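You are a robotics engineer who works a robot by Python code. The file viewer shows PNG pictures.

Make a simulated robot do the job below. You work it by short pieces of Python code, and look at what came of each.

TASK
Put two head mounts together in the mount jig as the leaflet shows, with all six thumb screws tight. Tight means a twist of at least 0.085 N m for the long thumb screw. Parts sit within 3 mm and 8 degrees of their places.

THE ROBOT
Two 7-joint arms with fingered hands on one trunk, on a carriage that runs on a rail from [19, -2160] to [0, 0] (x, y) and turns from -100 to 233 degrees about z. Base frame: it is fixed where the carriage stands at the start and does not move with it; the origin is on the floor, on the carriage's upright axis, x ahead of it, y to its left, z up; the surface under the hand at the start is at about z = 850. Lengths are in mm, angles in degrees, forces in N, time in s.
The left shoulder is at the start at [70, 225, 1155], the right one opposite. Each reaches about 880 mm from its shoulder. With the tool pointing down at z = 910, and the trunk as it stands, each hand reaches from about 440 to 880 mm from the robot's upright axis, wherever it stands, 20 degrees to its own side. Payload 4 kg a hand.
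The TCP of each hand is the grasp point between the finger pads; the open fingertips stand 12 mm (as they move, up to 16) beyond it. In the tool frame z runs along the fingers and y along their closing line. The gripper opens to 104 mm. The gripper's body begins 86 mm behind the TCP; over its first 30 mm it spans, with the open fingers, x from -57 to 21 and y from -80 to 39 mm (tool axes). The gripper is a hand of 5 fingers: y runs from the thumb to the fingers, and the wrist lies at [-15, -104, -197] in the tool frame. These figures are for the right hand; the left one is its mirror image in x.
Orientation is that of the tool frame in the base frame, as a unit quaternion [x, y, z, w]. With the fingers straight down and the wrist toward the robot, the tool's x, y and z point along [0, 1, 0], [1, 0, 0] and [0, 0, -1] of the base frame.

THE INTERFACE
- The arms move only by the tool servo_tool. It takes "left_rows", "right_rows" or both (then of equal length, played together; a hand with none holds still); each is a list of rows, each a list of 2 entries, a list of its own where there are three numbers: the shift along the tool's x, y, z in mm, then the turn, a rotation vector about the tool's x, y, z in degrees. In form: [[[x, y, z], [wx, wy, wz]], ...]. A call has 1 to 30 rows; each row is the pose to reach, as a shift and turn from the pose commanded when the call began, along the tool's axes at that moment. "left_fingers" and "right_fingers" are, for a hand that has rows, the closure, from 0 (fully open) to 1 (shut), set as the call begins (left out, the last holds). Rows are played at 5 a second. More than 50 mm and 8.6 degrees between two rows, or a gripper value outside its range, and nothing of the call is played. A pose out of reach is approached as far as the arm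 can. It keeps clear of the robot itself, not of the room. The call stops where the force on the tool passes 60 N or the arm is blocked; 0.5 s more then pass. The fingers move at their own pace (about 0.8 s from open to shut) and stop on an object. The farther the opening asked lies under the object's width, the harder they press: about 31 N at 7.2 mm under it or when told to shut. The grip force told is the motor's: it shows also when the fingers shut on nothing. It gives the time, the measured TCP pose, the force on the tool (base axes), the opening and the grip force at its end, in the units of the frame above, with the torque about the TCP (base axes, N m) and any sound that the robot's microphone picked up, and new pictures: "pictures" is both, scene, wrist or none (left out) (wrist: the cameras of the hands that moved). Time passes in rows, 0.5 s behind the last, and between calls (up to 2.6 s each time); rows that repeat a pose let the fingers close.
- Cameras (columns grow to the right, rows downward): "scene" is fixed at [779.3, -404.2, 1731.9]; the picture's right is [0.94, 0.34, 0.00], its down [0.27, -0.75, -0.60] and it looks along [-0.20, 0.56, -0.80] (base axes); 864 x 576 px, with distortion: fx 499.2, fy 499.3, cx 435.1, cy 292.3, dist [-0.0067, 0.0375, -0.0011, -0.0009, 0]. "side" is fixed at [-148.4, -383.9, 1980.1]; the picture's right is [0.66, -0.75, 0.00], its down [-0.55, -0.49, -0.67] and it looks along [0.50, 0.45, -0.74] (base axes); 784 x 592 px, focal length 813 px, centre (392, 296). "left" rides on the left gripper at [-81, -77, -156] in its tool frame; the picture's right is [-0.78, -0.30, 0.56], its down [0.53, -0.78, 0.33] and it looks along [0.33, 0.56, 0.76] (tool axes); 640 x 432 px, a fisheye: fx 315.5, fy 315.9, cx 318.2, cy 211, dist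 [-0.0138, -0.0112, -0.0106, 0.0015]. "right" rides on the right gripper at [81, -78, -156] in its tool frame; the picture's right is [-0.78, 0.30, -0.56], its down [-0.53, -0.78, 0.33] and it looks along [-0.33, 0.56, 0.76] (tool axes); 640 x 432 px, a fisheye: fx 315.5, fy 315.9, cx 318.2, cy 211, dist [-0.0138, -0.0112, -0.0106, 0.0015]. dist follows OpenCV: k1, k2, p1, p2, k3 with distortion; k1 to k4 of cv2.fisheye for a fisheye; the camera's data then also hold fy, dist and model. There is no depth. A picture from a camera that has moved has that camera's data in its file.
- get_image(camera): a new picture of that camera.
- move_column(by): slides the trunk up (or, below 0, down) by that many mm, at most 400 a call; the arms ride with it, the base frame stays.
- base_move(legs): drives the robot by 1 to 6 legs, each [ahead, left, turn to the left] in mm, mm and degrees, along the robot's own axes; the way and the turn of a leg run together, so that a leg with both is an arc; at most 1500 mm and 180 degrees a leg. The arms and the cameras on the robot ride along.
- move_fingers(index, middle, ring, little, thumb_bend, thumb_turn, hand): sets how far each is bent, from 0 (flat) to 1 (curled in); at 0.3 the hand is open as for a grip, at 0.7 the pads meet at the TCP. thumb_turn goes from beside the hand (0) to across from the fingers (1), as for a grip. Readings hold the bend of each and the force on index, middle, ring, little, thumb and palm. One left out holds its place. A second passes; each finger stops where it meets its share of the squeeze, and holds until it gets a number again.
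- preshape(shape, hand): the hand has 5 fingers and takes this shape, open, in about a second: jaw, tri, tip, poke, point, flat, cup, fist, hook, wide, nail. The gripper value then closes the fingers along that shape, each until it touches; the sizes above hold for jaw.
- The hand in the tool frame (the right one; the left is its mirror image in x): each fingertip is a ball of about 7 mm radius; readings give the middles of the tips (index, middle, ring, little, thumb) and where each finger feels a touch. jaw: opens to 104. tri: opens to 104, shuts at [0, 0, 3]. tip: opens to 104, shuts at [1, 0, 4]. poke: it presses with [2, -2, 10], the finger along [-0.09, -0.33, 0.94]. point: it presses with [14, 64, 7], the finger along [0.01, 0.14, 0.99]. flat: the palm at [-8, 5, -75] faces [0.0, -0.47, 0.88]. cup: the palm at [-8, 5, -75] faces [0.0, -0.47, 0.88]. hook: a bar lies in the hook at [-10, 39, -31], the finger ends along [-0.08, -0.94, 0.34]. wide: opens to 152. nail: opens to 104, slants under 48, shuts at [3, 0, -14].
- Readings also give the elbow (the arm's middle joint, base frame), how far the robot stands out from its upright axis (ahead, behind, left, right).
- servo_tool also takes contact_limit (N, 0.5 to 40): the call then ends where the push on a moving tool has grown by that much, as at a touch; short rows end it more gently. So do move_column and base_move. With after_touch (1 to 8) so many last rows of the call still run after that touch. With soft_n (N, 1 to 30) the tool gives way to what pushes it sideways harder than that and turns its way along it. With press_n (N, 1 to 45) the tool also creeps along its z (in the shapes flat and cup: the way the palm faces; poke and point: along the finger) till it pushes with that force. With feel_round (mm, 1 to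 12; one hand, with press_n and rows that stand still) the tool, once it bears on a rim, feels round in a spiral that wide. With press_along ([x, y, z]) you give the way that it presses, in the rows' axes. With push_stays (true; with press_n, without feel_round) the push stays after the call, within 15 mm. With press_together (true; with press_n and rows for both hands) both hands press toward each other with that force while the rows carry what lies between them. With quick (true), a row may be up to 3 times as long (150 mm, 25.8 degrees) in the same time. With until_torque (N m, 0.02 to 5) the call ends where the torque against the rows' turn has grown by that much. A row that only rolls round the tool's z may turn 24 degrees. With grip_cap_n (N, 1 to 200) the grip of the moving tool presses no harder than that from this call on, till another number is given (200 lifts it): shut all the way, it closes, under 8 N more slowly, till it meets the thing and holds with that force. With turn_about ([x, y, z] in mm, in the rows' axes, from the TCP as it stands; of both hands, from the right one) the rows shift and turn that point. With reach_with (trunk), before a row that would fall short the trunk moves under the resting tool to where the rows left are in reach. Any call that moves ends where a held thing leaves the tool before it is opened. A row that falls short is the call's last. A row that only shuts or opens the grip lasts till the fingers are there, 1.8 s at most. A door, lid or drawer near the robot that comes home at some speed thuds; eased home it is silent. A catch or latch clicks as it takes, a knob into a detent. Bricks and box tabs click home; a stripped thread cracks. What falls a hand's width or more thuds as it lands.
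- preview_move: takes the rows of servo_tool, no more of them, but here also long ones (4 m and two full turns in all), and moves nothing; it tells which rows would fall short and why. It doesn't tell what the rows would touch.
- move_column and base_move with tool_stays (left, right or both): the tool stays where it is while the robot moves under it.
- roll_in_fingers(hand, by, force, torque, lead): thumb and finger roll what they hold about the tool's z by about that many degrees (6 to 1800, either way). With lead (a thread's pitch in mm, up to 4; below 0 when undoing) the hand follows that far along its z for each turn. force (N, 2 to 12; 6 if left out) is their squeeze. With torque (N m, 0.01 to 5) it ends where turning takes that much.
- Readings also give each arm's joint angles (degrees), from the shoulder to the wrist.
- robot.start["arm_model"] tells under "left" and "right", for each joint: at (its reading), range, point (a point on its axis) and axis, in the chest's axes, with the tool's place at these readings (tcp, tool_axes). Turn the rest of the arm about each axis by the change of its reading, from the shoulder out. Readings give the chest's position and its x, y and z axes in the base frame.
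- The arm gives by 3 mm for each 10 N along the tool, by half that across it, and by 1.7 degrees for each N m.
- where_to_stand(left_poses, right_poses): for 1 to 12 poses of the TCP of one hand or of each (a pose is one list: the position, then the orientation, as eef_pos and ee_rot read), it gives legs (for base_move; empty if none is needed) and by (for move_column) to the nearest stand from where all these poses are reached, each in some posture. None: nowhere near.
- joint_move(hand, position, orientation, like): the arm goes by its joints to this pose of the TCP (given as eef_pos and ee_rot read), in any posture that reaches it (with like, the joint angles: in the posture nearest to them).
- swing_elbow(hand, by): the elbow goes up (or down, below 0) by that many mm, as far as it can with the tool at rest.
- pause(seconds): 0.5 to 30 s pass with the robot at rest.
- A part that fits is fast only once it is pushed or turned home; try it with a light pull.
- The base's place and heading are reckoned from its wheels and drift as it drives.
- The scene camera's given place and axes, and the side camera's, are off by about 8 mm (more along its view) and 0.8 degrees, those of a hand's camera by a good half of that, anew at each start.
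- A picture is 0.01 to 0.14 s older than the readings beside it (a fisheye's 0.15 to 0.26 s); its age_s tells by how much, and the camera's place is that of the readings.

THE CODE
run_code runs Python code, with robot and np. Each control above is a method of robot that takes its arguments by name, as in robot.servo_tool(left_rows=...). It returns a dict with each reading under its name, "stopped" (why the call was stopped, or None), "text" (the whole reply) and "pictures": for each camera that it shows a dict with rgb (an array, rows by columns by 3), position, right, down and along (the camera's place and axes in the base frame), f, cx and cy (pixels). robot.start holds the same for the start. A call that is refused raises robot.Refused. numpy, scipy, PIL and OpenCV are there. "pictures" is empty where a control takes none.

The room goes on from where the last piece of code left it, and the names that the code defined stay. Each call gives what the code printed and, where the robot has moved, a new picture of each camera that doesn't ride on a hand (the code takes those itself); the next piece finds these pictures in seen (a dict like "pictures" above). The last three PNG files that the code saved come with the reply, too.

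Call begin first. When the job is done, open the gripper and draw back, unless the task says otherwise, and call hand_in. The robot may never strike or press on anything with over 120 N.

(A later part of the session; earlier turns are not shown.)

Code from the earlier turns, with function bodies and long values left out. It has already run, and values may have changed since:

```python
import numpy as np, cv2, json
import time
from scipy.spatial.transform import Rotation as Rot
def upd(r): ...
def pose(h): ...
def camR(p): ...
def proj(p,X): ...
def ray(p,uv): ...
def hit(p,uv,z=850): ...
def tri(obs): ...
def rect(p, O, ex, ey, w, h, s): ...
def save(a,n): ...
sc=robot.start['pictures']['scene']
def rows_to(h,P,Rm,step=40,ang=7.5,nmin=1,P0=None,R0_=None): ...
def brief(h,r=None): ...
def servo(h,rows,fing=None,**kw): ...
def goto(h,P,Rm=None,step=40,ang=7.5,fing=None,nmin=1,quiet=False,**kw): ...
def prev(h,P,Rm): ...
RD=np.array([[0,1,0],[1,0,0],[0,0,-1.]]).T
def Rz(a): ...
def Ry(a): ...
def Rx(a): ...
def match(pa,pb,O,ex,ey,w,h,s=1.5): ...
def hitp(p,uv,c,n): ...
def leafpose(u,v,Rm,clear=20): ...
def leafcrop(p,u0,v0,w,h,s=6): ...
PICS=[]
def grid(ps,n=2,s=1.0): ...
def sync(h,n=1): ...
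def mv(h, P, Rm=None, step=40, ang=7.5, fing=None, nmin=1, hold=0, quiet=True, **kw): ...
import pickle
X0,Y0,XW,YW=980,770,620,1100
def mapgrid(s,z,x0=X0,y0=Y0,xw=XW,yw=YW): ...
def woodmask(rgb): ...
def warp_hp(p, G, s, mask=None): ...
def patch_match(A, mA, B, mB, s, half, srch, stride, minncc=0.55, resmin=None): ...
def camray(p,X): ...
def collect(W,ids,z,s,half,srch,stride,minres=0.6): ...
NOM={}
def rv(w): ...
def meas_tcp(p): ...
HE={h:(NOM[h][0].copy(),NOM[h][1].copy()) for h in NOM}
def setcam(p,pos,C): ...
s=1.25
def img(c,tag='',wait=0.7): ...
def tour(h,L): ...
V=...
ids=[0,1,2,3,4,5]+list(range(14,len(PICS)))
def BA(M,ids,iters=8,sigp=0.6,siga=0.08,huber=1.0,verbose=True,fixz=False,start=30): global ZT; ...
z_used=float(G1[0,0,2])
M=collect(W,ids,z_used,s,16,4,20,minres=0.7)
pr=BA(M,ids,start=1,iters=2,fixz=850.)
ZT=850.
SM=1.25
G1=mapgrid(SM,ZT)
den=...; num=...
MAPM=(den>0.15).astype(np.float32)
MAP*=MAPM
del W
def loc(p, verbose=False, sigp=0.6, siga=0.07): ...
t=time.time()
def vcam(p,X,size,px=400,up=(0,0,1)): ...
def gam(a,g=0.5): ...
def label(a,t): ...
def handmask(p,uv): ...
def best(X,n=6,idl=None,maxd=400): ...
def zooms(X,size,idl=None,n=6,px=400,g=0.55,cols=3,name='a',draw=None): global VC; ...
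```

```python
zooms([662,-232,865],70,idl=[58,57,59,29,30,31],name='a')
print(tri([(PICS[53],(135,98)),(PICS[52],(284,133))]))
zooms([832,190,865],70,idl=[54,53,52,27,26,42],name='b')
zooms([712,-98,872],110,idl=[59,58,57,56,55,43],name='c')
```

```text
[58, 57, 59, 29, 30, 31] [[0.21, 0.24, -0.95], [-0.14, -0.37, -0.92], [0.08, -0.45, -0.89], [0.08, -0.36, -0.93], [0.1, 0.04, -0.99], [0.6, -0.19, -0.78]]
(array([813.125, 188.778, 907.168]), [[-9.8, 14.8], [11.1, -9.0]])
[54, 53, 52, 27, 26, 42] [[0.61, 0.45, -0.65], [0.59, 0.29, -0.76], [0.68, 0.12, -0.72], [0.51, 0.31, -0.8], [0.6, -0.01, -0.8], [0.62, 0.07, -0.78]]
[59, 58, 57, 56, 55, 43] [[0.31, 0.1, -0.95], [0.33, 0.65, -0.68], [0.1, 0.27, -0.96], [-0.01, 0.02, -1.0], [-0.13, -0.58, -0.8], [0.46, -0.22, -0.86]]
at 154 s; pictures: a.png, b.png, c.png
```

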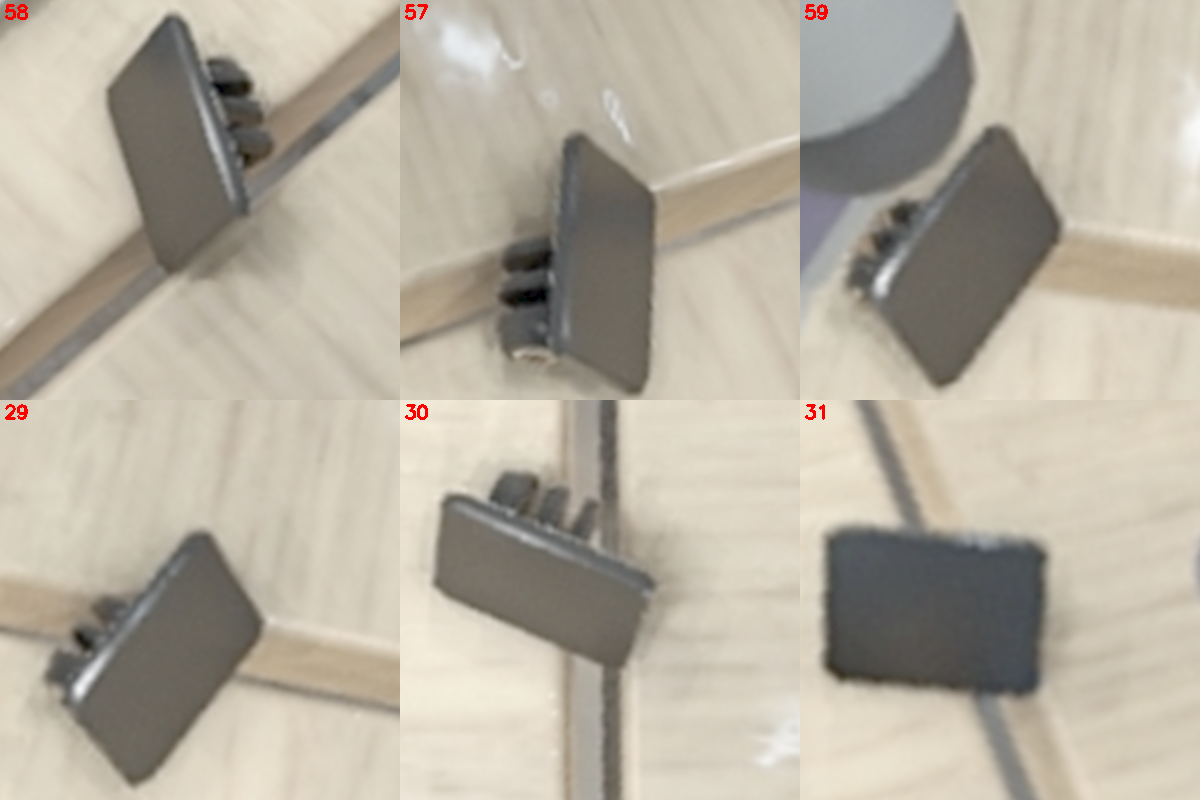

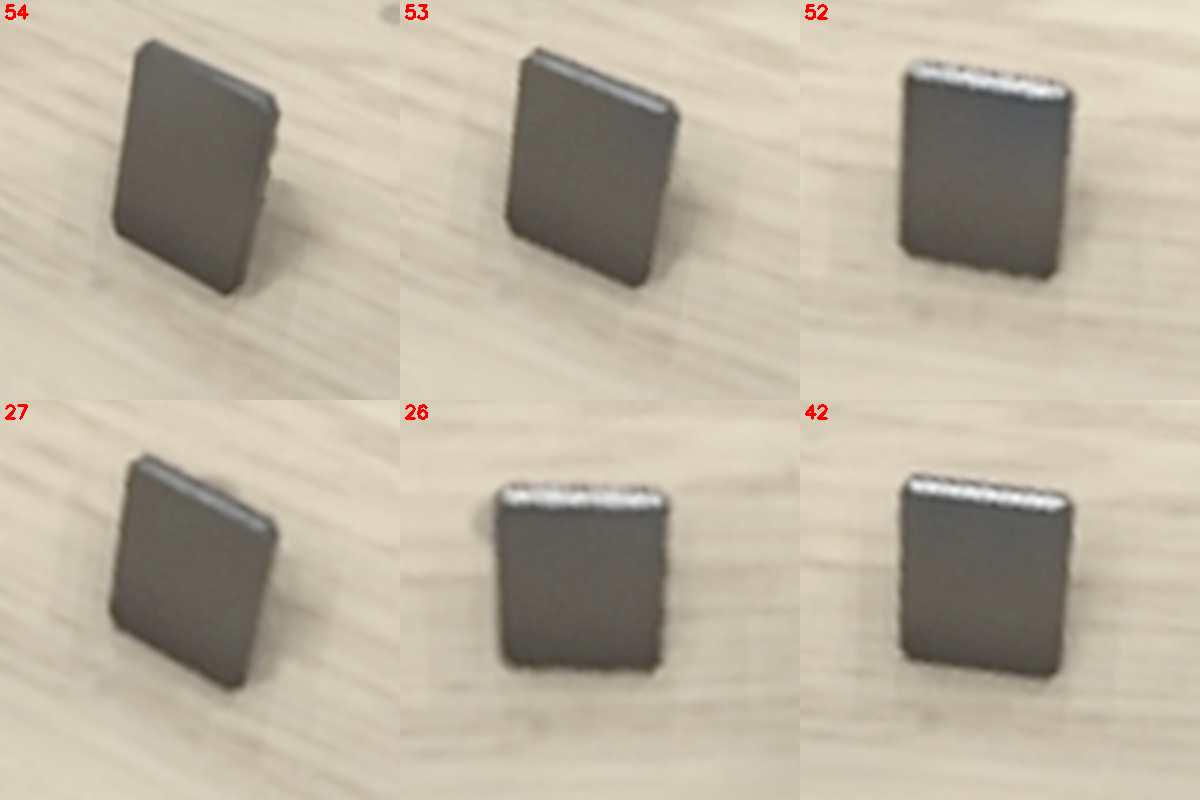

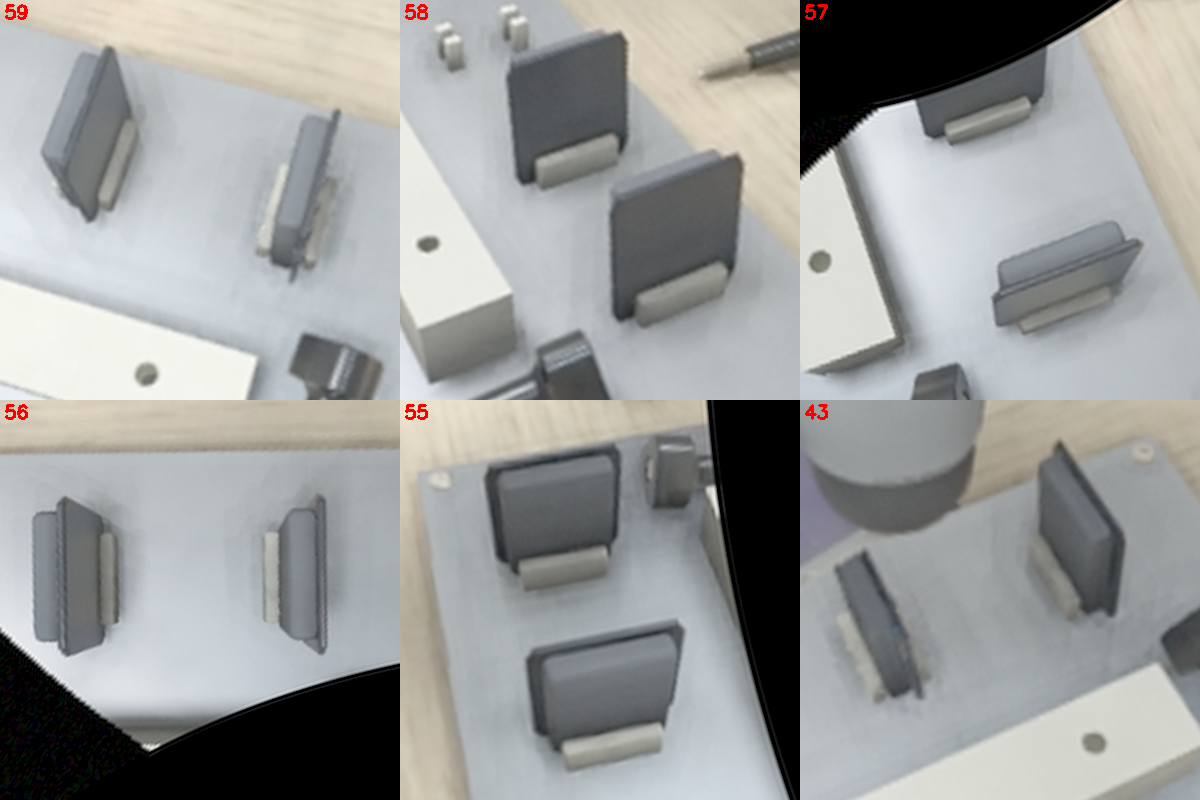

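```python
print(hit(PICS[0],[(395,197),(518,147),(578,98),(602,250),(540,300),(480,392)],858))
def multi(Xs,size,n=4,px=300,g=0.55,name='a',idl=None):
    ims=[]
    for X in Xs:
        l=best(X,n,idl); print(X,l,[np.round((np.array(X)-PICS[i]['position'])/np.linalg.norm(np.array(X)-PICS[i]['position']),2).tolist() for i in l])
        ims+=[label(gam(vcam(PICS[i],X,size,px)['rgb'],g),i) for i in l]+[np.zeros((px,px,3),np.uint8)]*(n-len(l))
    save(grid(ims,n),name)
Q=hit(PICS[0],[(395,197),(518,147),(578,98),(602,250),(540,300),(480,392)],858)
multi(np.round(Q[[1,2,4,5]]),55,name='a')
multi(np.round(Q[[0,3]]),55,name='b',px=350)
```

```text
[[594.329 710.244 858.   ]
 [567.779 598.773 858.   ]
 [569.952 516.385 858.   ]
 [460.733 590.211 858.   ]
 [459.931 650.963 858.   ]
 [422.307 715.589 858.   ]]
[568. 599. 858.] [63, 61, 1, 0] [[0.66, 0.19, -0.73], [0.58, -0.23, -0.79], [0.5, -0.01, -0.87], [0.42, -0.3, -0.86]]
[570. 516. 858.] [64, 65, 63, 67] [[0.09, 0.04, -1.0], [0.61, 0.26, -0.75], [0.67, -0.15, -0.73], [0.56, 0.16, -0.82]]
[460. 651. 858.] [61, 62, 63, 60] [[0.17, -0.02, -0.99], [0.37, -0.11, -0.92], [0.25, 0.47, -0.84], [0.19, -0.13, -0.97]]
[422. 716. 858.] [62, 61, 60, 0] [[0.19, 0.22, -0.96], [-0.02, 0.31, -0.95], [0.03, 0.16, -0.99], [-0.14, 0.16, -0.98]]
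[594. 710. 858.] [61, 0, 60, 66] [[0.64, 0.21, -0.74], [0.51, 0.11, -0.85], [0.62, 0.1, -0.78], [0.55, 0.51, -0.67]]
[461. 590. 858.] [63, 61, 62, 65] [[0.28, 0.2, -0.94], [0.17, -0.31, -0.94], [0.35, -0.38, -0.86], [0.14, 0.61, -0.78]]
at 154 s; pictures: a.png, b.png
```

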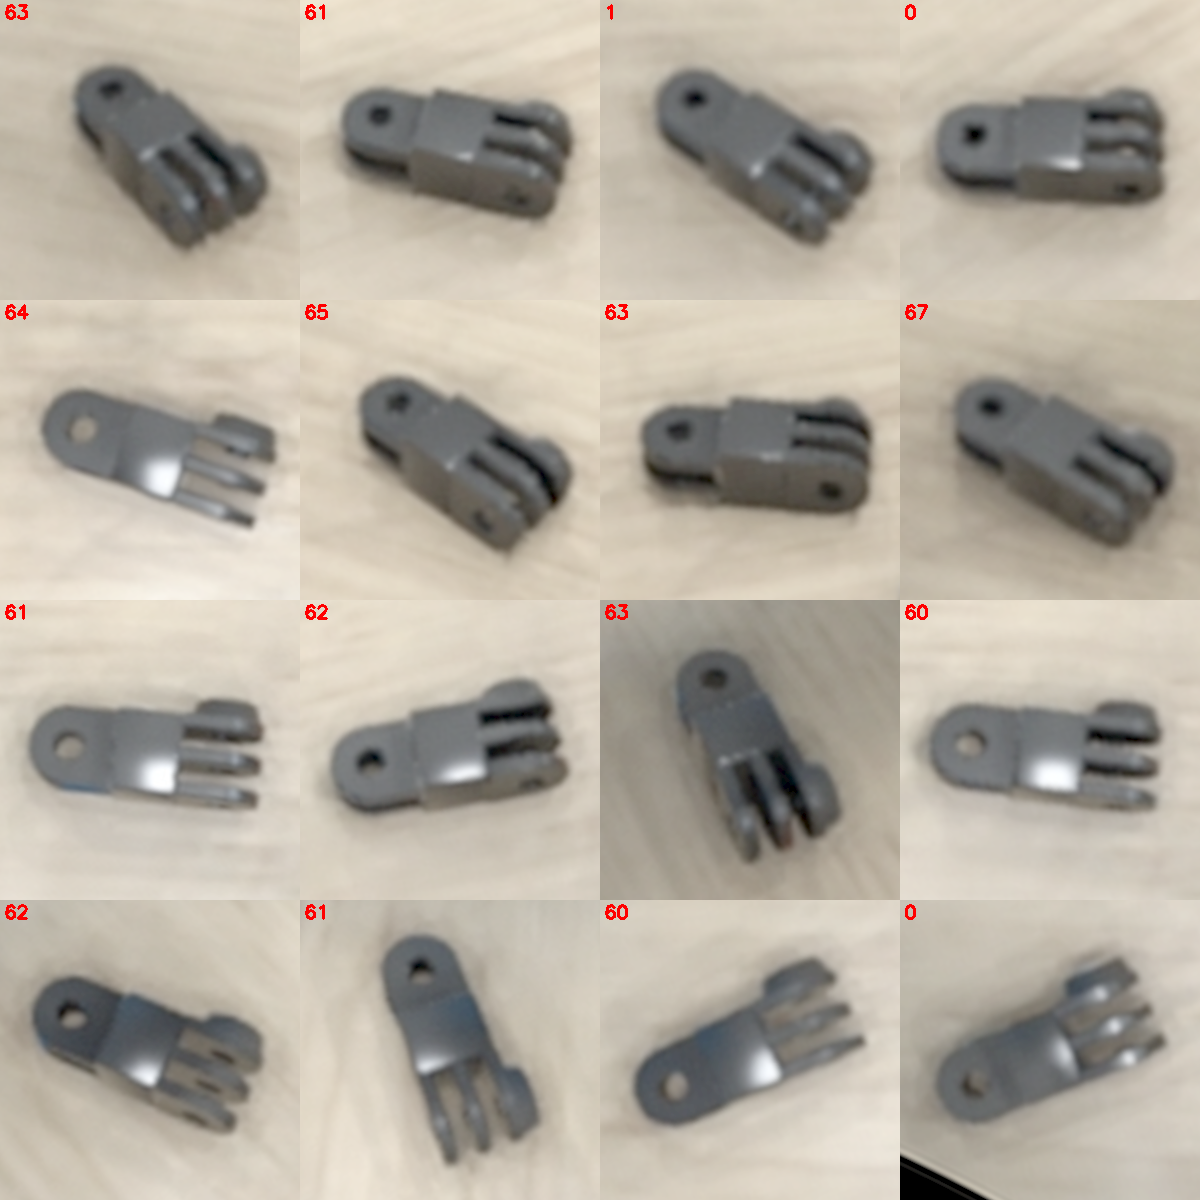

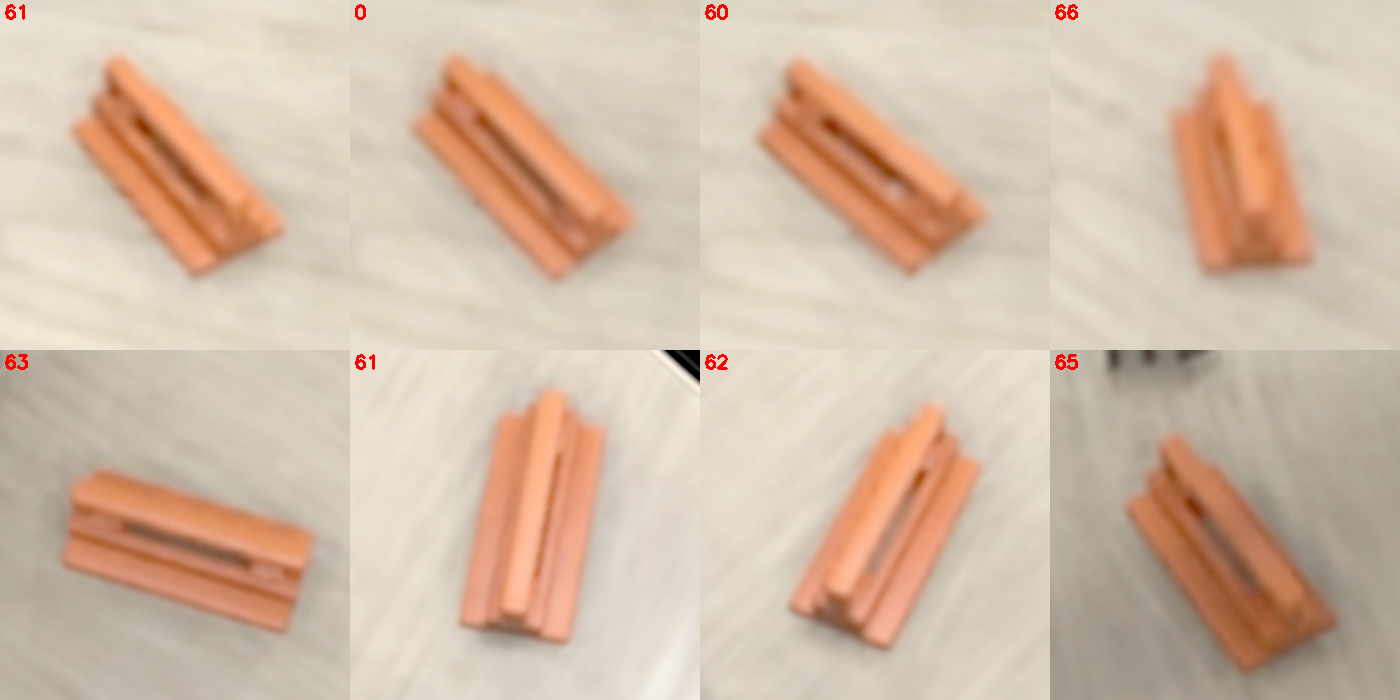

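```python
multi([[572,250,865],[468,-97,865]],115,name='a',px=330)
SC=hit(sc,[(434,264),(409,322),(398,343),(320,356),(412,462),(513,440)],857); print(SC)
multi(np.round(SC+[8,0,0]),80,name='b',n=4,px=240)
```

```text
[572, 250, 865] [51, 50, 25, 72] [[0.03, 0.17, -0.99], [0.47, 0.57, -0.67], [0.1, 0.22, -0.97], [0.26, 0.02, -0.97]]
[468, -97, 865] [46, 45, 32, 31] [[0.06, -0.36, -0.93], [-0.06, -0.11, -0.99], [0.11, -0.18, -0.98], [-0.04, 0.31, -0.95]]
[[ 529.406  285.789  857.   ]
 [ 533.693  119.223  857.   ]
 [ 531.356   64.173  857.   ]
 [ 396.194  -16.309  857.   ]
 [ 645.817 -150.951  857.   ]
 [ 802.07   -53.356  857.   ]]
[537. 286. 857.] [70, 69, 72, 68] [[0.36, -0.02, -0.93], [0.37, -0.04, -0.93], [0.12, 0.16, -0.98], [0.34, -0.11, -0.93]]
[542. 119. 857.] [50, 41, 47, 39] [[0.45, 0.05, -0.89], [0.26, 0.19, -0.95], [0.41, 0.32, -0.85], [0.42, -0.13, -0.9]]
[539.  64. 857.] [47, 41, 48, 46] [[0.42, 0.08, -0.9], [0.26, -0.05, -0.97], [0.36, 0.14, -0.92], [0.35, 0.35, -0.87]]
[404. -16. 857.] [46, 32, 40, 22] [[-0.24, 0.02, -0.97], [-0.15, 0.15, -0.98], [-0.43, -0.2, -0.88], [-0.13, -0.32, -0.94]]
[ 654. -151.  857.] [57, 59, 29, 58] [[-0.18, 0.0, -0.98], [0.05, -0.13, -0.99], [0.05, -0.04, -1.0], [0.15, 0.53, -0.84]]
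[810. -53. 857.] [56, 55, 28, 53] [[0.44, 0.22, -0.87], [0.27, -0.4, -0.87], [0.52, -0.12, -0.85], [0.42, -0.6, -0.68]]
at 154 s; pictures: a.png, b.png
```

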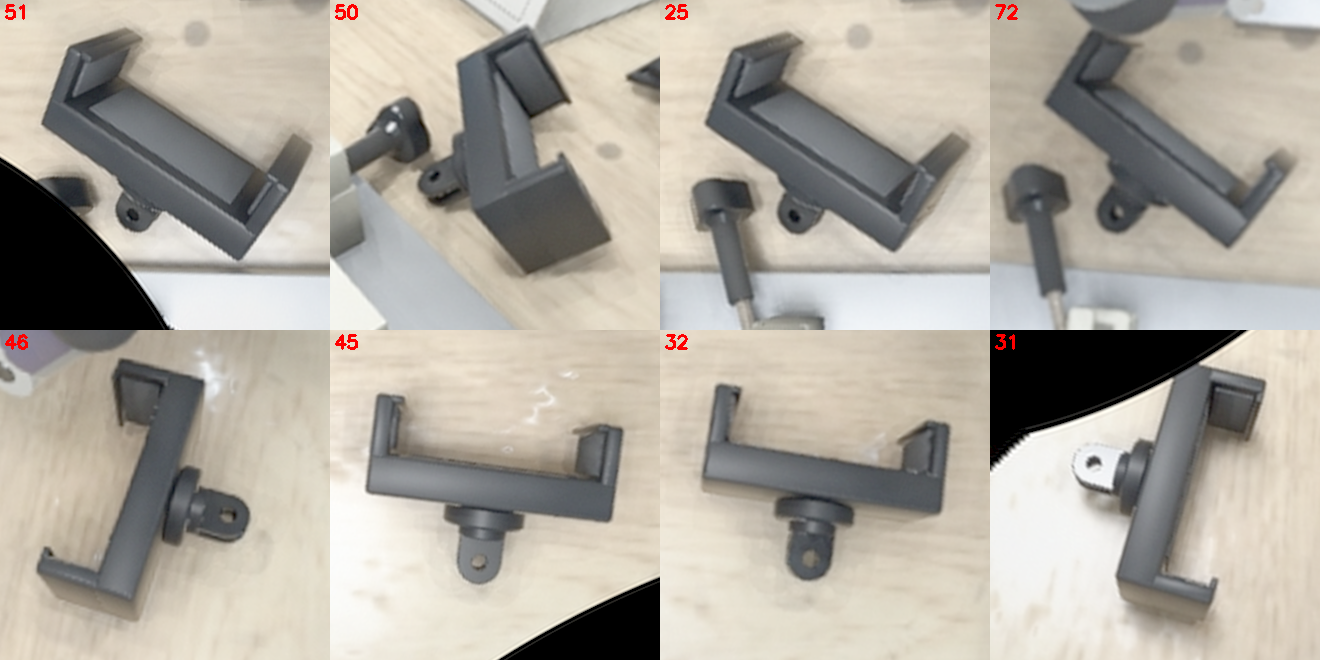

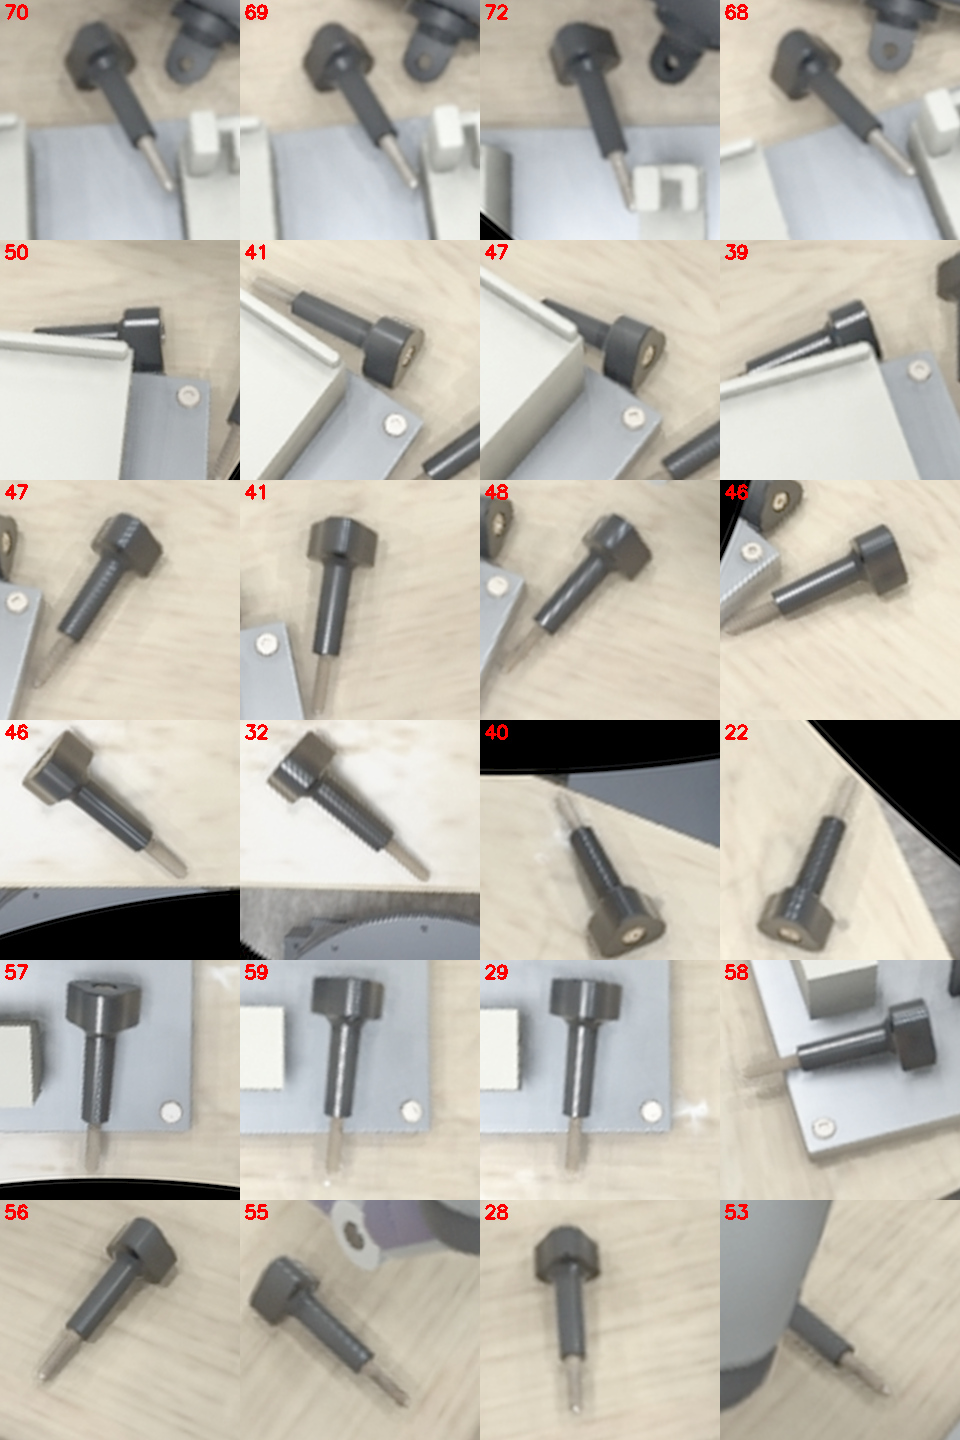

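```python
zooms([478,465,885],130,n=6,g=1.3,name='a',px=450)
zooms([478,225,885],130,n=6,g=1.3,name='b',px=450)
```

```text
[65, 67, 19, 16, 15, 66] [[0.31, 0.07, -0.95], [0.27, -0.05, -0.96], [0.2, 0.32, -0.93], [0.37, 0.14, -0.92], [0.14, 0.05, -0.99], [0.32, -0.31, -0.9]]
[50, 71, 36, 70, 69, 49] [[0.12, 0.62, -0.78], [0.41, 0.22, -0.88], [0.44, 0.27, -0.86], [0.15, -0.3, -0.94], [0.16, -0.32, -0.93], [0.12, 0.42, -0.9]]
at 154 s; pictures: a.png, b.png
```

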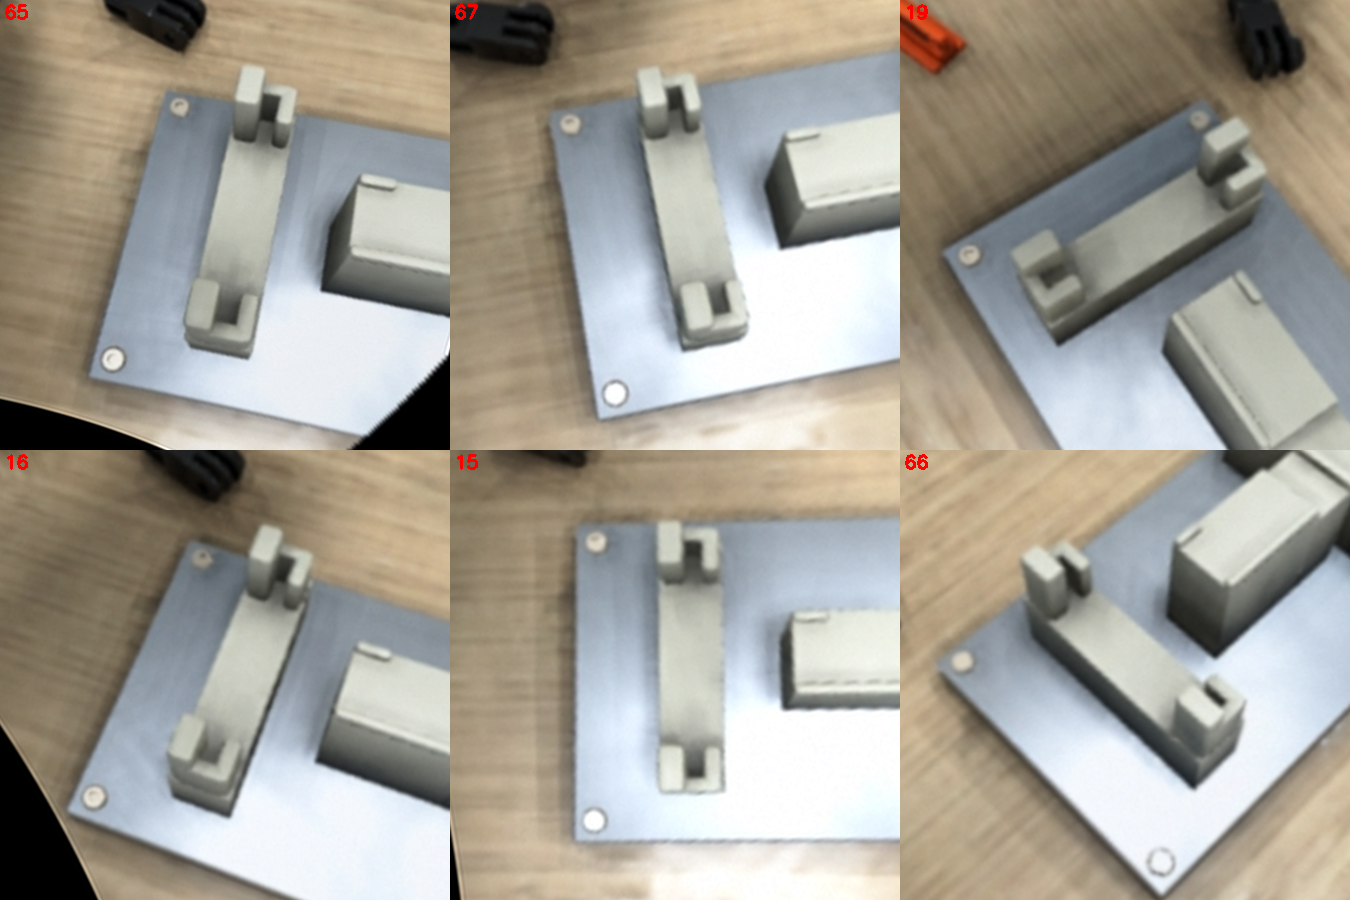

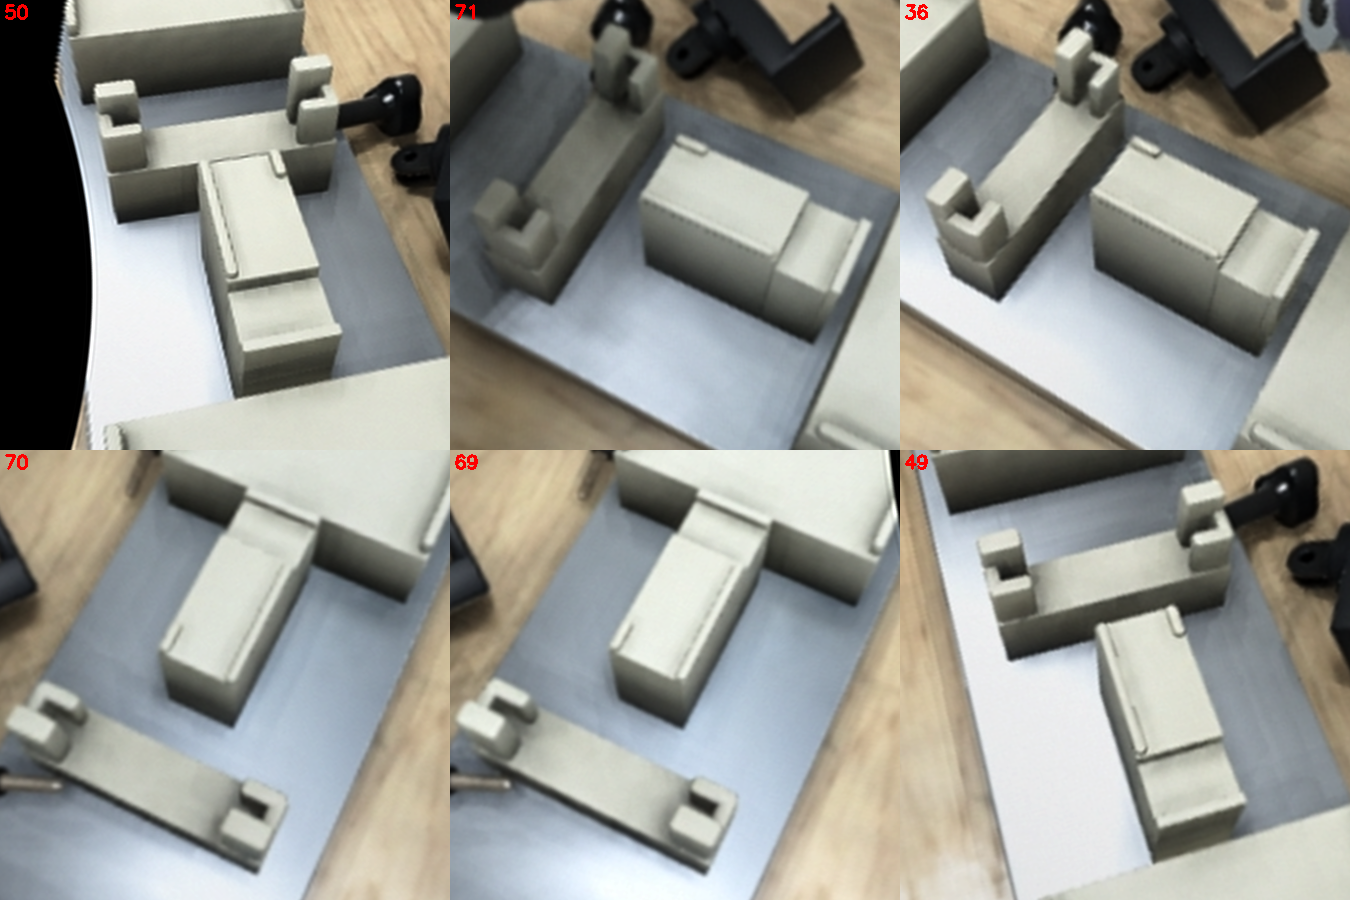

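```python
def orth(p,xc,yc,hx,hy,z,s):
    return rect(p,[xc+hx,yc+hy,z],[0,-1,0],[-1,0,0],2*hy,2*hx,s)
def sweep(xc,yc,hx,hy,zs,idl=None,n=10):
    idl=idl or best([xc,yc,np.mean(zs)],n); sc_=[]
    for z in zs:
        A=[]
        for i in idl:
            g=cv2.GaussianBlur(orth(PICS[i],xc,yc,hx,hy,z,3).astype(np.float32).mean(2),(0,0),1.2)
            g=np.stack([cv2.Sobel(g,-1,1,0),cv2.Sobel(g,-1,0,1)]).ravel(); A.append(g/np.linalg.norm(g))
        sc_.append(np.linalg.norm(np.mean(A,0)))
    sc_=np.array(sc_); pk=[(round(float(zs[k]),1),round(float(sc_[k]),2)) for k in range(1,len(zs)-1) if sc_[k]>sc_[k-1] and sc_[k]>sc_[k+1]]
    return pk
def gridlines(a,xc,yc,hx,hy,s,step=10):
    a=a.copy()
    for x in np.arange(np.ceil((xc-hx)/step)*step,xc+hx+1e-6,step):
        r=int(round((xc+hx-x)*s)); cv2.line(a,(0,r),(8,r),(255,0,0),1); cv2.putText(a,'%d'%x,(10,r+4),0,0.35,(255,0,0),1)
        for y in np.arange(np.ceil((yc-hy)/step)*step,yc+hy+1e-6,step):
            c=int(round((yc+hy-y)*s)); cv2.circle(a,(c,r),1,(255,0,0),-1)
    for y in np.arange(np.ceil((yc-hy)/step)*step,yc+hy+1e-6,step):
        c=int(round((yc+hy-y)*s)); cv2.line(a,(c,0),(c,8),(255,0,0),1); cv2.putText(a,'%d'%y,(c-10,20),0,0.35,(255,0,0),1)
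    return a
def avg(xc,yc,hx,hy,z,s=8,idl=None,n=10,g=1.0,step=10):
    idl=idl or best([xc,yc,z],n)
    a=np.mean([orth(PICS[i],xc,yc,hx,hy,z,s) for i in idl],0).astype(np.uint8)
    return gridlines(gam(a,g),xc,yc,hx,hy,s,step)
save(avg(478,290,70,215,890,3,idl=[15,3,16,69,70,36,37,24,35,50,49,68]),'a')
save(np.hstack([avg(478,450,55,45,z,5,n=12) for z in (882,890,900)]),'b')
```

```text
at 154 s; pictures: a.png, b.png
```

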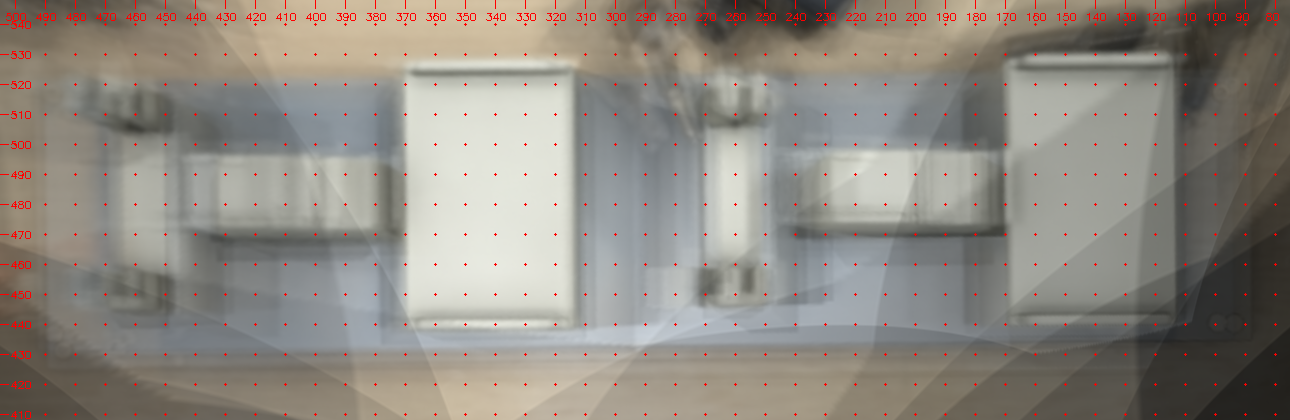

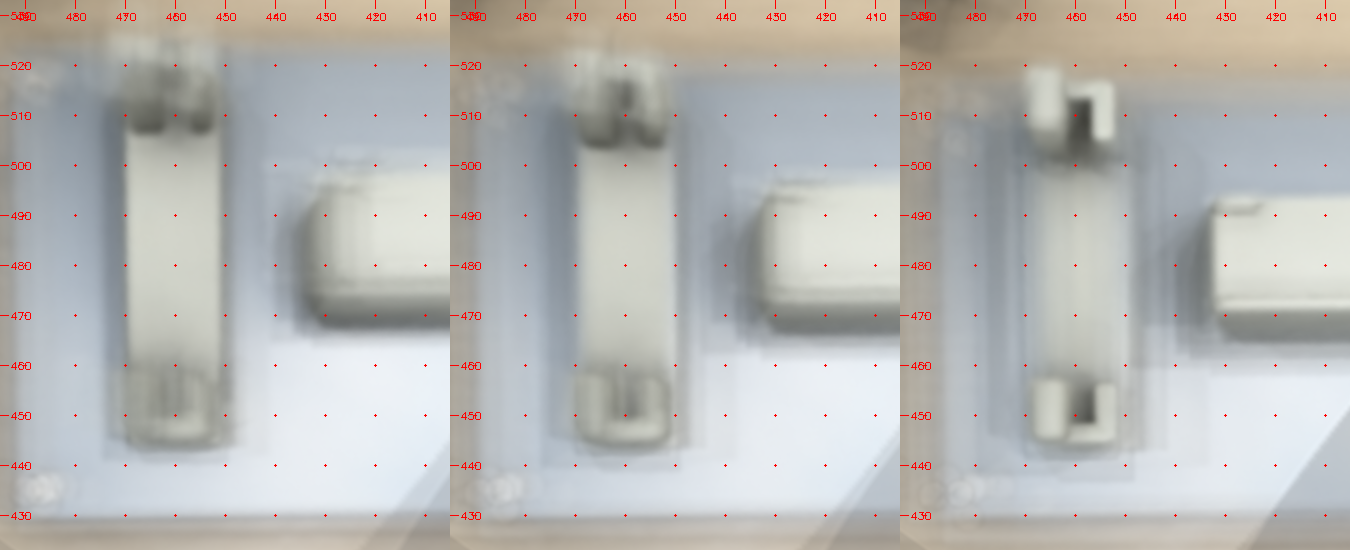

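```python
def prism(poly,a0,a1,ax=2):
    # convex polygon extruded along axis ax; poly coords are the two other axes in cyclic order
    poly=np.array(poly,float); n=len(poly); V=np.zeros((2*n,3)); u,v=(ax+1)%3,(ax+2)%3
    V[:n,u]=V[n:,u]=poly[:,0]; V[:n,v]=V[n:,v]=poly[:,1]; V[:n,ax]=a0; V[n:,ax]=a1
    return V
def bx(x0,x1,y0,y1,z0,z1): return prism([(x0,y0),(x1,y0),(x1,y1),(x0,y1)],z0,z1)
def circ(c0,c1,r,n=16): a=np.arange(n)*2*np.pi/n; return np.stack([c0+r*np.cos(a),c1+r*np.sin(a)],1)
def planes(V):
    n=len(V)//2; c=V.mean(0); e=np.roll(V[:n],-1,0)-V[:n]; ax=V[n:]-V[:n]
    cap=np.cross(V[:n]-V[:n].mean(0),e).sum(0)
    N=np.vstack([np.cross(e,ax),cap,cap]); N/=np.linalg.norm(N,axis=1,keepdims=True)+1e-12
    Q=np.vstack([V[:n],V[0],V[n]]); N*=np.sign(((Q-c)*N).sum(1))[:,None]
    return N,(N*Q).sum(1)
def raycast(PL,o,D):
    # first hit parameter for rays o+t*D
    best_=np.full(len(D),np.inf)
    for N,d in PL:
        den=D@N.T; num=d-N@o
        with np.errstate(divide='ignore',invalid='ignore'): t=num/den
        tin=np.where(den<0,t,-np.inf).max(1); tout=np.where(den>0,t,np.inf).min(1)
        best_=np.where((tin<tout)&(tin>0),np.minimum(best_,tin),best_)
    return best_
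def edge_samples(prims,p,ds=1.2,sil=False,occ=()):
    o=p['position']; PL=[planes(V) for V in prims]; I=[];J=[];T=[];NN=[]; off=0; Vall=np.vstack(prims)
    for V,(N,d) in zip(prims,PL):
        n=len(V)//2; fr=(N@o-d)>0
        for k in range(n):
            k2=(k+1)%n
            for (i,j,f1,f2) in((k,k2,k,n),(n+k,n+k2,k,n+1),(k,n+k,(k-1)%n,k)):
                s_=fr[f1]!=fr[f2]
                if not(s_ or (not sil and fr[f1] and N[f1]@N[f2]<0.7)): continue
                L=np.linalg.norm(V[i]-V[j]); m=max(1,int(L/ds)); 
                I+=[off+i]*m; J+=[off+j]*m; T+=list((np.arange(m)+.5)/m); NN+=[N[f1]+N[f2]]*m
        off+=2*n
    I=np.array(I);J=np.array(J);T=np.array(T)[:,None];NN=np.array(NN); X=Vall[I]*(1-T)+Vall[J]*T
    E=Vall[J]-Vall[I]; D=X-o; dist=np.linalg.norm(D,axis=1); D/=dist[:,None]
    side=np.cross(E,D); side/=np.linalg.norm(side,axis=1,keepdims=True)+1e-12; side*=np.sign((side*NN).sum(1)+1e-12)[:,None]
    vis=raycast(PL+[planes(V) for V in occ],o,D)>dist-0.15
    Do=X+0.5*side-o; Do/=np.linalg.norm(Do,axis=1,keepdims=True); Di=X-0.5*side-o; Di/=np.linalg.norm(Di,axis=1,keepdims=True)
    to=raycast(PL,o,Do); ti=raycast(PL,o,Di)
    if sil: vis&=~np.isfinite(to)
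    else:
        with np.errstate(invalid='ignore'): vis&=~(np.abs(to+ti-2*dist)<0.03)   # coplanar joints
    return I[vis],J[vis],T[vis],X[vis],side[vis]
def getg(p,kind):
    k='g_'+kind
    if k not in p:
        f=p['rgb'].astype(np.float32)
        if kind=='gray': g=f.mean(2)
        elif kind=='max': g=f.max(2)
        elif kind=='orange': g=-(f[...,0]-f[...,1])*1.5
        p[k]=cv2.GaussianBlur(g,(0,0),0.5)
    return p[k]
def edge_meas(prims,p,rng=3,sil=False,kind='gray',thr=3,occ=(),ds=1.2,maskf=None,dark=None):
    I,J,T,X,side=edge_samples(prims,p,ds,sil,occ)
    if len(I)==0: return None
    uv=proj(p,X); nrm=proj(p,X+0.1*side)-uv; Vall=np.vstack(prims); tg=proj(p,X+0.1*(Vall[J]-Vall[I])/np.linalg.norm(Vall[J]-Vall[I],axis=1,keepdims=True))-uv
    tg/=np.linalg.norm(tg,axis=1,keepdims=True)+1e-9; nrm-=tg*(nrm*tg).sum(1,keepdims=True); nrm/=np.linalg.norm(nrm,axis=1,keepdims=True)+1e-9
    ss=np.arange(-rng-1,rng+1.01,0.25); g=getg(p,kind); prof=0
    for a in(-0.8,0,0.8):
        q=(uv[:,None]+ss[None,:,None]*nrm[:,None]+a*tg[:,None]).astype(np.float32); prof=prof+cv2.remap(g,q[...,0],q[...,1],cv2.INTER_CUBIC)/3
    gr=prof[:,6:]-prof[:,:-6]; sg=ss[3:-3]; gr=gr/1.5
    if not sil: gr=np.abs(gr)
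    if dark is not None: gr=gr*(prof[:,:-6]<dark)
    sc_=gr*np.exp(-0.5*(sg/(0.8*rng+0.5))**2); pk=(gr[:,1:-1]>=gr[:,:-2])&(gr[:,1:-1]>gr[:,2:]); k=np.argmax(sc_[:,1:-1]*pk,1)+1; r=np.arange(len(k))
    a,b,c=gr[r,k-1],gr[r,k],gr[r,k+1]; ok=pk[r,k-1]&(b>thr); dd=sg[k]+0.25*np.clip(0.5*(a-c)/(a-2*b+c-1e-9),-1,1)
    Hh,Ww=g.shape; ok&=(uv[:,0]>4)&(uv[:,0]<Ww-4)&(uv[:,1]>4)&(uv[:,1]<Hh-4)
    if p.get('model')=='fisheye': ok&=np.hypot(uv[:,0]-p['cx'],uv[:,1]-p['cy'])<312
    if maskf is not None: ok&=maskf(p,uv,X)
    return dict(p=p,I=I[ok],J=J[ok],T=T[ok],n=nrm[ok],t=(uv+dd[:,None]*nrm)[ok],w=np.minimum(b[ok]/12,1),N=len(I))
def fistmask(p,uv,X):
    if p.get('cam') not in('left','right'): return np.ones(len(uv),bool)
    u=640-uv[:,0] if p['cam']=='right' else uv[:,0]; v=uv[:,1]
    return ~((u<358)&(v>138)&((v<310)|(u<235))&~((u>285)&(v<185)))
def fit(model,par,free,pics,rngs=(4,3,2,1.5,1.5),prior=None,verbose=True,c=0.6,**kw):
    par=dict(par); p0=dict(par); prior=prior or {}
    for rng in rngs:
        ms=[edge_meas(model(par,p),p,rng,**kw) for p in pics]; ms=[m for m in ms if m and len(m['I'])]
        def res(x):
            q=dict(par); q.update({k:v for k,v in zip(free,x)}); out=[]; Vc=None
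            for m in ms:
                if Vc is None or getattr(model,'perpic',False): Vc=np.vstack(model(q,m['p']))
                out.append(((proj(m['p'],Vc[m['I']]*(1-m['T'])+Vc[m['J']]*m['T'])-m['t'])*m['n']).sum(1))
            return np.concatenate(out)
        x=np.array([par[k] for k in free],float); x0=np.array([p0[k] for k in free],float); w0=np.concatenate([m['w'] for m in ms]); Pi=np.diag([1/prior.get(k,3.)**2 for k in free])
        r=res(x); Jm=np.stack([(res(x+np.eye(len(x))[k]*1e-2)-r)/1e-2 for k in range(len(x))],1); dx=np.zeros(len(x))
        for it in range(6):
            rr=r+Jm@dx; w=w0/(1+(rr/max(c,rng*0.6**it))**2)/0.5**2*0.25
            H=Jm.T@(Jm*w[:,None])+Pi; dx=dx-np.linalg.solve(H,Jm.T@(w*rr)+Pi@(x+dx-x0))
        par.update({k:float(v) for k,v in zip(free,x+dx)})
    sd_=np.sqrt(np.diag(np.linalg.inv(H))); par['_med']=float(np.median(np.abs(rr))); par['_n']=len(rr); par['_sd']=dict(zip(free,sd_))
    if verbose: print('fit n=%d/%d med=%.2f '%(len(rr),sum(m['N'] for m in ms),par['_med'])+' '.join('%s=%.2f(%.2f)'%(k,par[k],s_) for k,s_ in zip(free,sd_)))
    return par
def overlay(a,v,prims,sil=False,col=(0,255,0),ds=0.7):
    a=a.copy(); I,J,T,X,side=edge_samples(prims,v,ds,sil)
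    for q in proj(v,X):
        x,y=int(round(q[0])),int(round(q[1]))
        if 0<=x<a.shape[1] and 0<=y<a.shape[0]: a[y,x]=col; a[y,max(0,x-1)]=col
    return a
def show(prims,pics,X=None,size=None,px=400,g=0.6,cols=3,name='a',sil=False,col=(0,255,0)):
    ims=[]
    for p in pics:
        pr_=prims(p) if callable(prims) else prims
        V=np.vstack(pr_); Xc=(V.min(0)+V.max(0))/2 if X is None else X; sz=size or np.linalg.norm(V.max(0)-V.min(0))*1.15
        v=vcam(p,Xc,sz,px); ims.append(label(overlay(gam(v['rgb'],g),v,pr_,sil,col),p.get('id')))
    save(grid(ims,cols),name)
def place(prims,P,Rm): return [V@Rm.T+P for V in prims]
# jig station: origin under the plate's slot middle at z=0, x across, y along (the mount runs to -y)
def station(q):
    g=lambda k:q[k]; zb=q['zb']; L=[]
    L.append(bx(-q['pw'],q['pw'],q['py0'],q['py1'],zb,q['zp']))
    for s_ in(-1,1):
        L.append(bx(s_*q['xi'],s_*q['xo'],q['sw'],q['ty'],q['zp'],q['zt']))
        L.append(bx(s_*q['xi'],s_*q['xo'],q['sy'],-q['sw'],q['zp'],q['zs']))
        L.append(bx(s_*q['xe'],s_*q['xo'],-q['sw'],q['sw'],q['zp'],q['zs']))
    L.append(bx(-q['lw'],q['lw'],q['ly1'],q['ly0'],zb,q['zl']))
    L.append(bx(-q['lw'],-q['ri'],q['ry1'],q['ry0'],q['zl'],q['zr']))
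    L.append(bx(q['ri'],q['lw'],q['ry2'],q['ry0'],q['zl'],q['zr']))
    L.append(bx(-q['lw'],q['lw'],q['ly2'],q['ly1'],zb,q['zl2']))
    L.append(bx(-q['lw'],q['lw'],q['ly3'],q['ly2'],zb,q['zl3']))
    L.append(bx(-q['cw'],q['cw'],q['cy1'],q['cy0'],zb,q['zc']))
    for s_ in(-1,1): L.append(bx(s_*q['ci'],s_*q['cw'],q['cy1']+q['cg'],q['cy0']-q['cg'],q['zc'],q['zcr']))
    return L
def jigmodel(q,p=None):
    Rm=Rz(q['a']); P=np.array([q['x'],q['y'],0]); L=station(q)
    return place(L,P,Rm)+place(L,P+Rm@[0,-q['pitch'],0],Rm)
JQ=dict(x=481.5,y=459.2,a=0.8,pitch=200,zb=856,pw=36,py0=-8.5,py1=10,zp=881,xi=23.5,xo=35.5,xe=32.5,sw=2.5,ty=9,sy=-6.5,zt=903,zs=899,lw=11.5,ly0=-27,ly1=-68,zl=898,ri=9,ry0=-27.5,ry1=-67,ry2=-37,zr=900,ly2=-82,zl2=893,ly3=-85,zl3=897,cw=45,cy0=-88,cy1=-145,zc=889,ci=42,cg=2,zcr=892)
JP=[PICS[i] for i in(15,16,17,19,65,66,67,68,69,70,71,72,73,49,50,36,37,48,35,24)]
show(jigmodel(JQ),[PICS[i] for i in(67,17,50,71)],X=None,size=100,name='a') if 0 else None
def showjig(q,name='a'):
    ims=[]
    for i,X in((67,[481,430,890]),(17,[481,420,890]),(50,[483,225,890]),(71,[483,215,890])):
        v=vcam(PICS[i],X,135,600); ims.append(label(overlay(gam(v['rgb'],1.2),v,jigmodel(q),col=(255,0,0)),i))
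    save(grid(ims,2),name)
showjig(JQ)
```

```text
at 154 s; pictures: a.png
```

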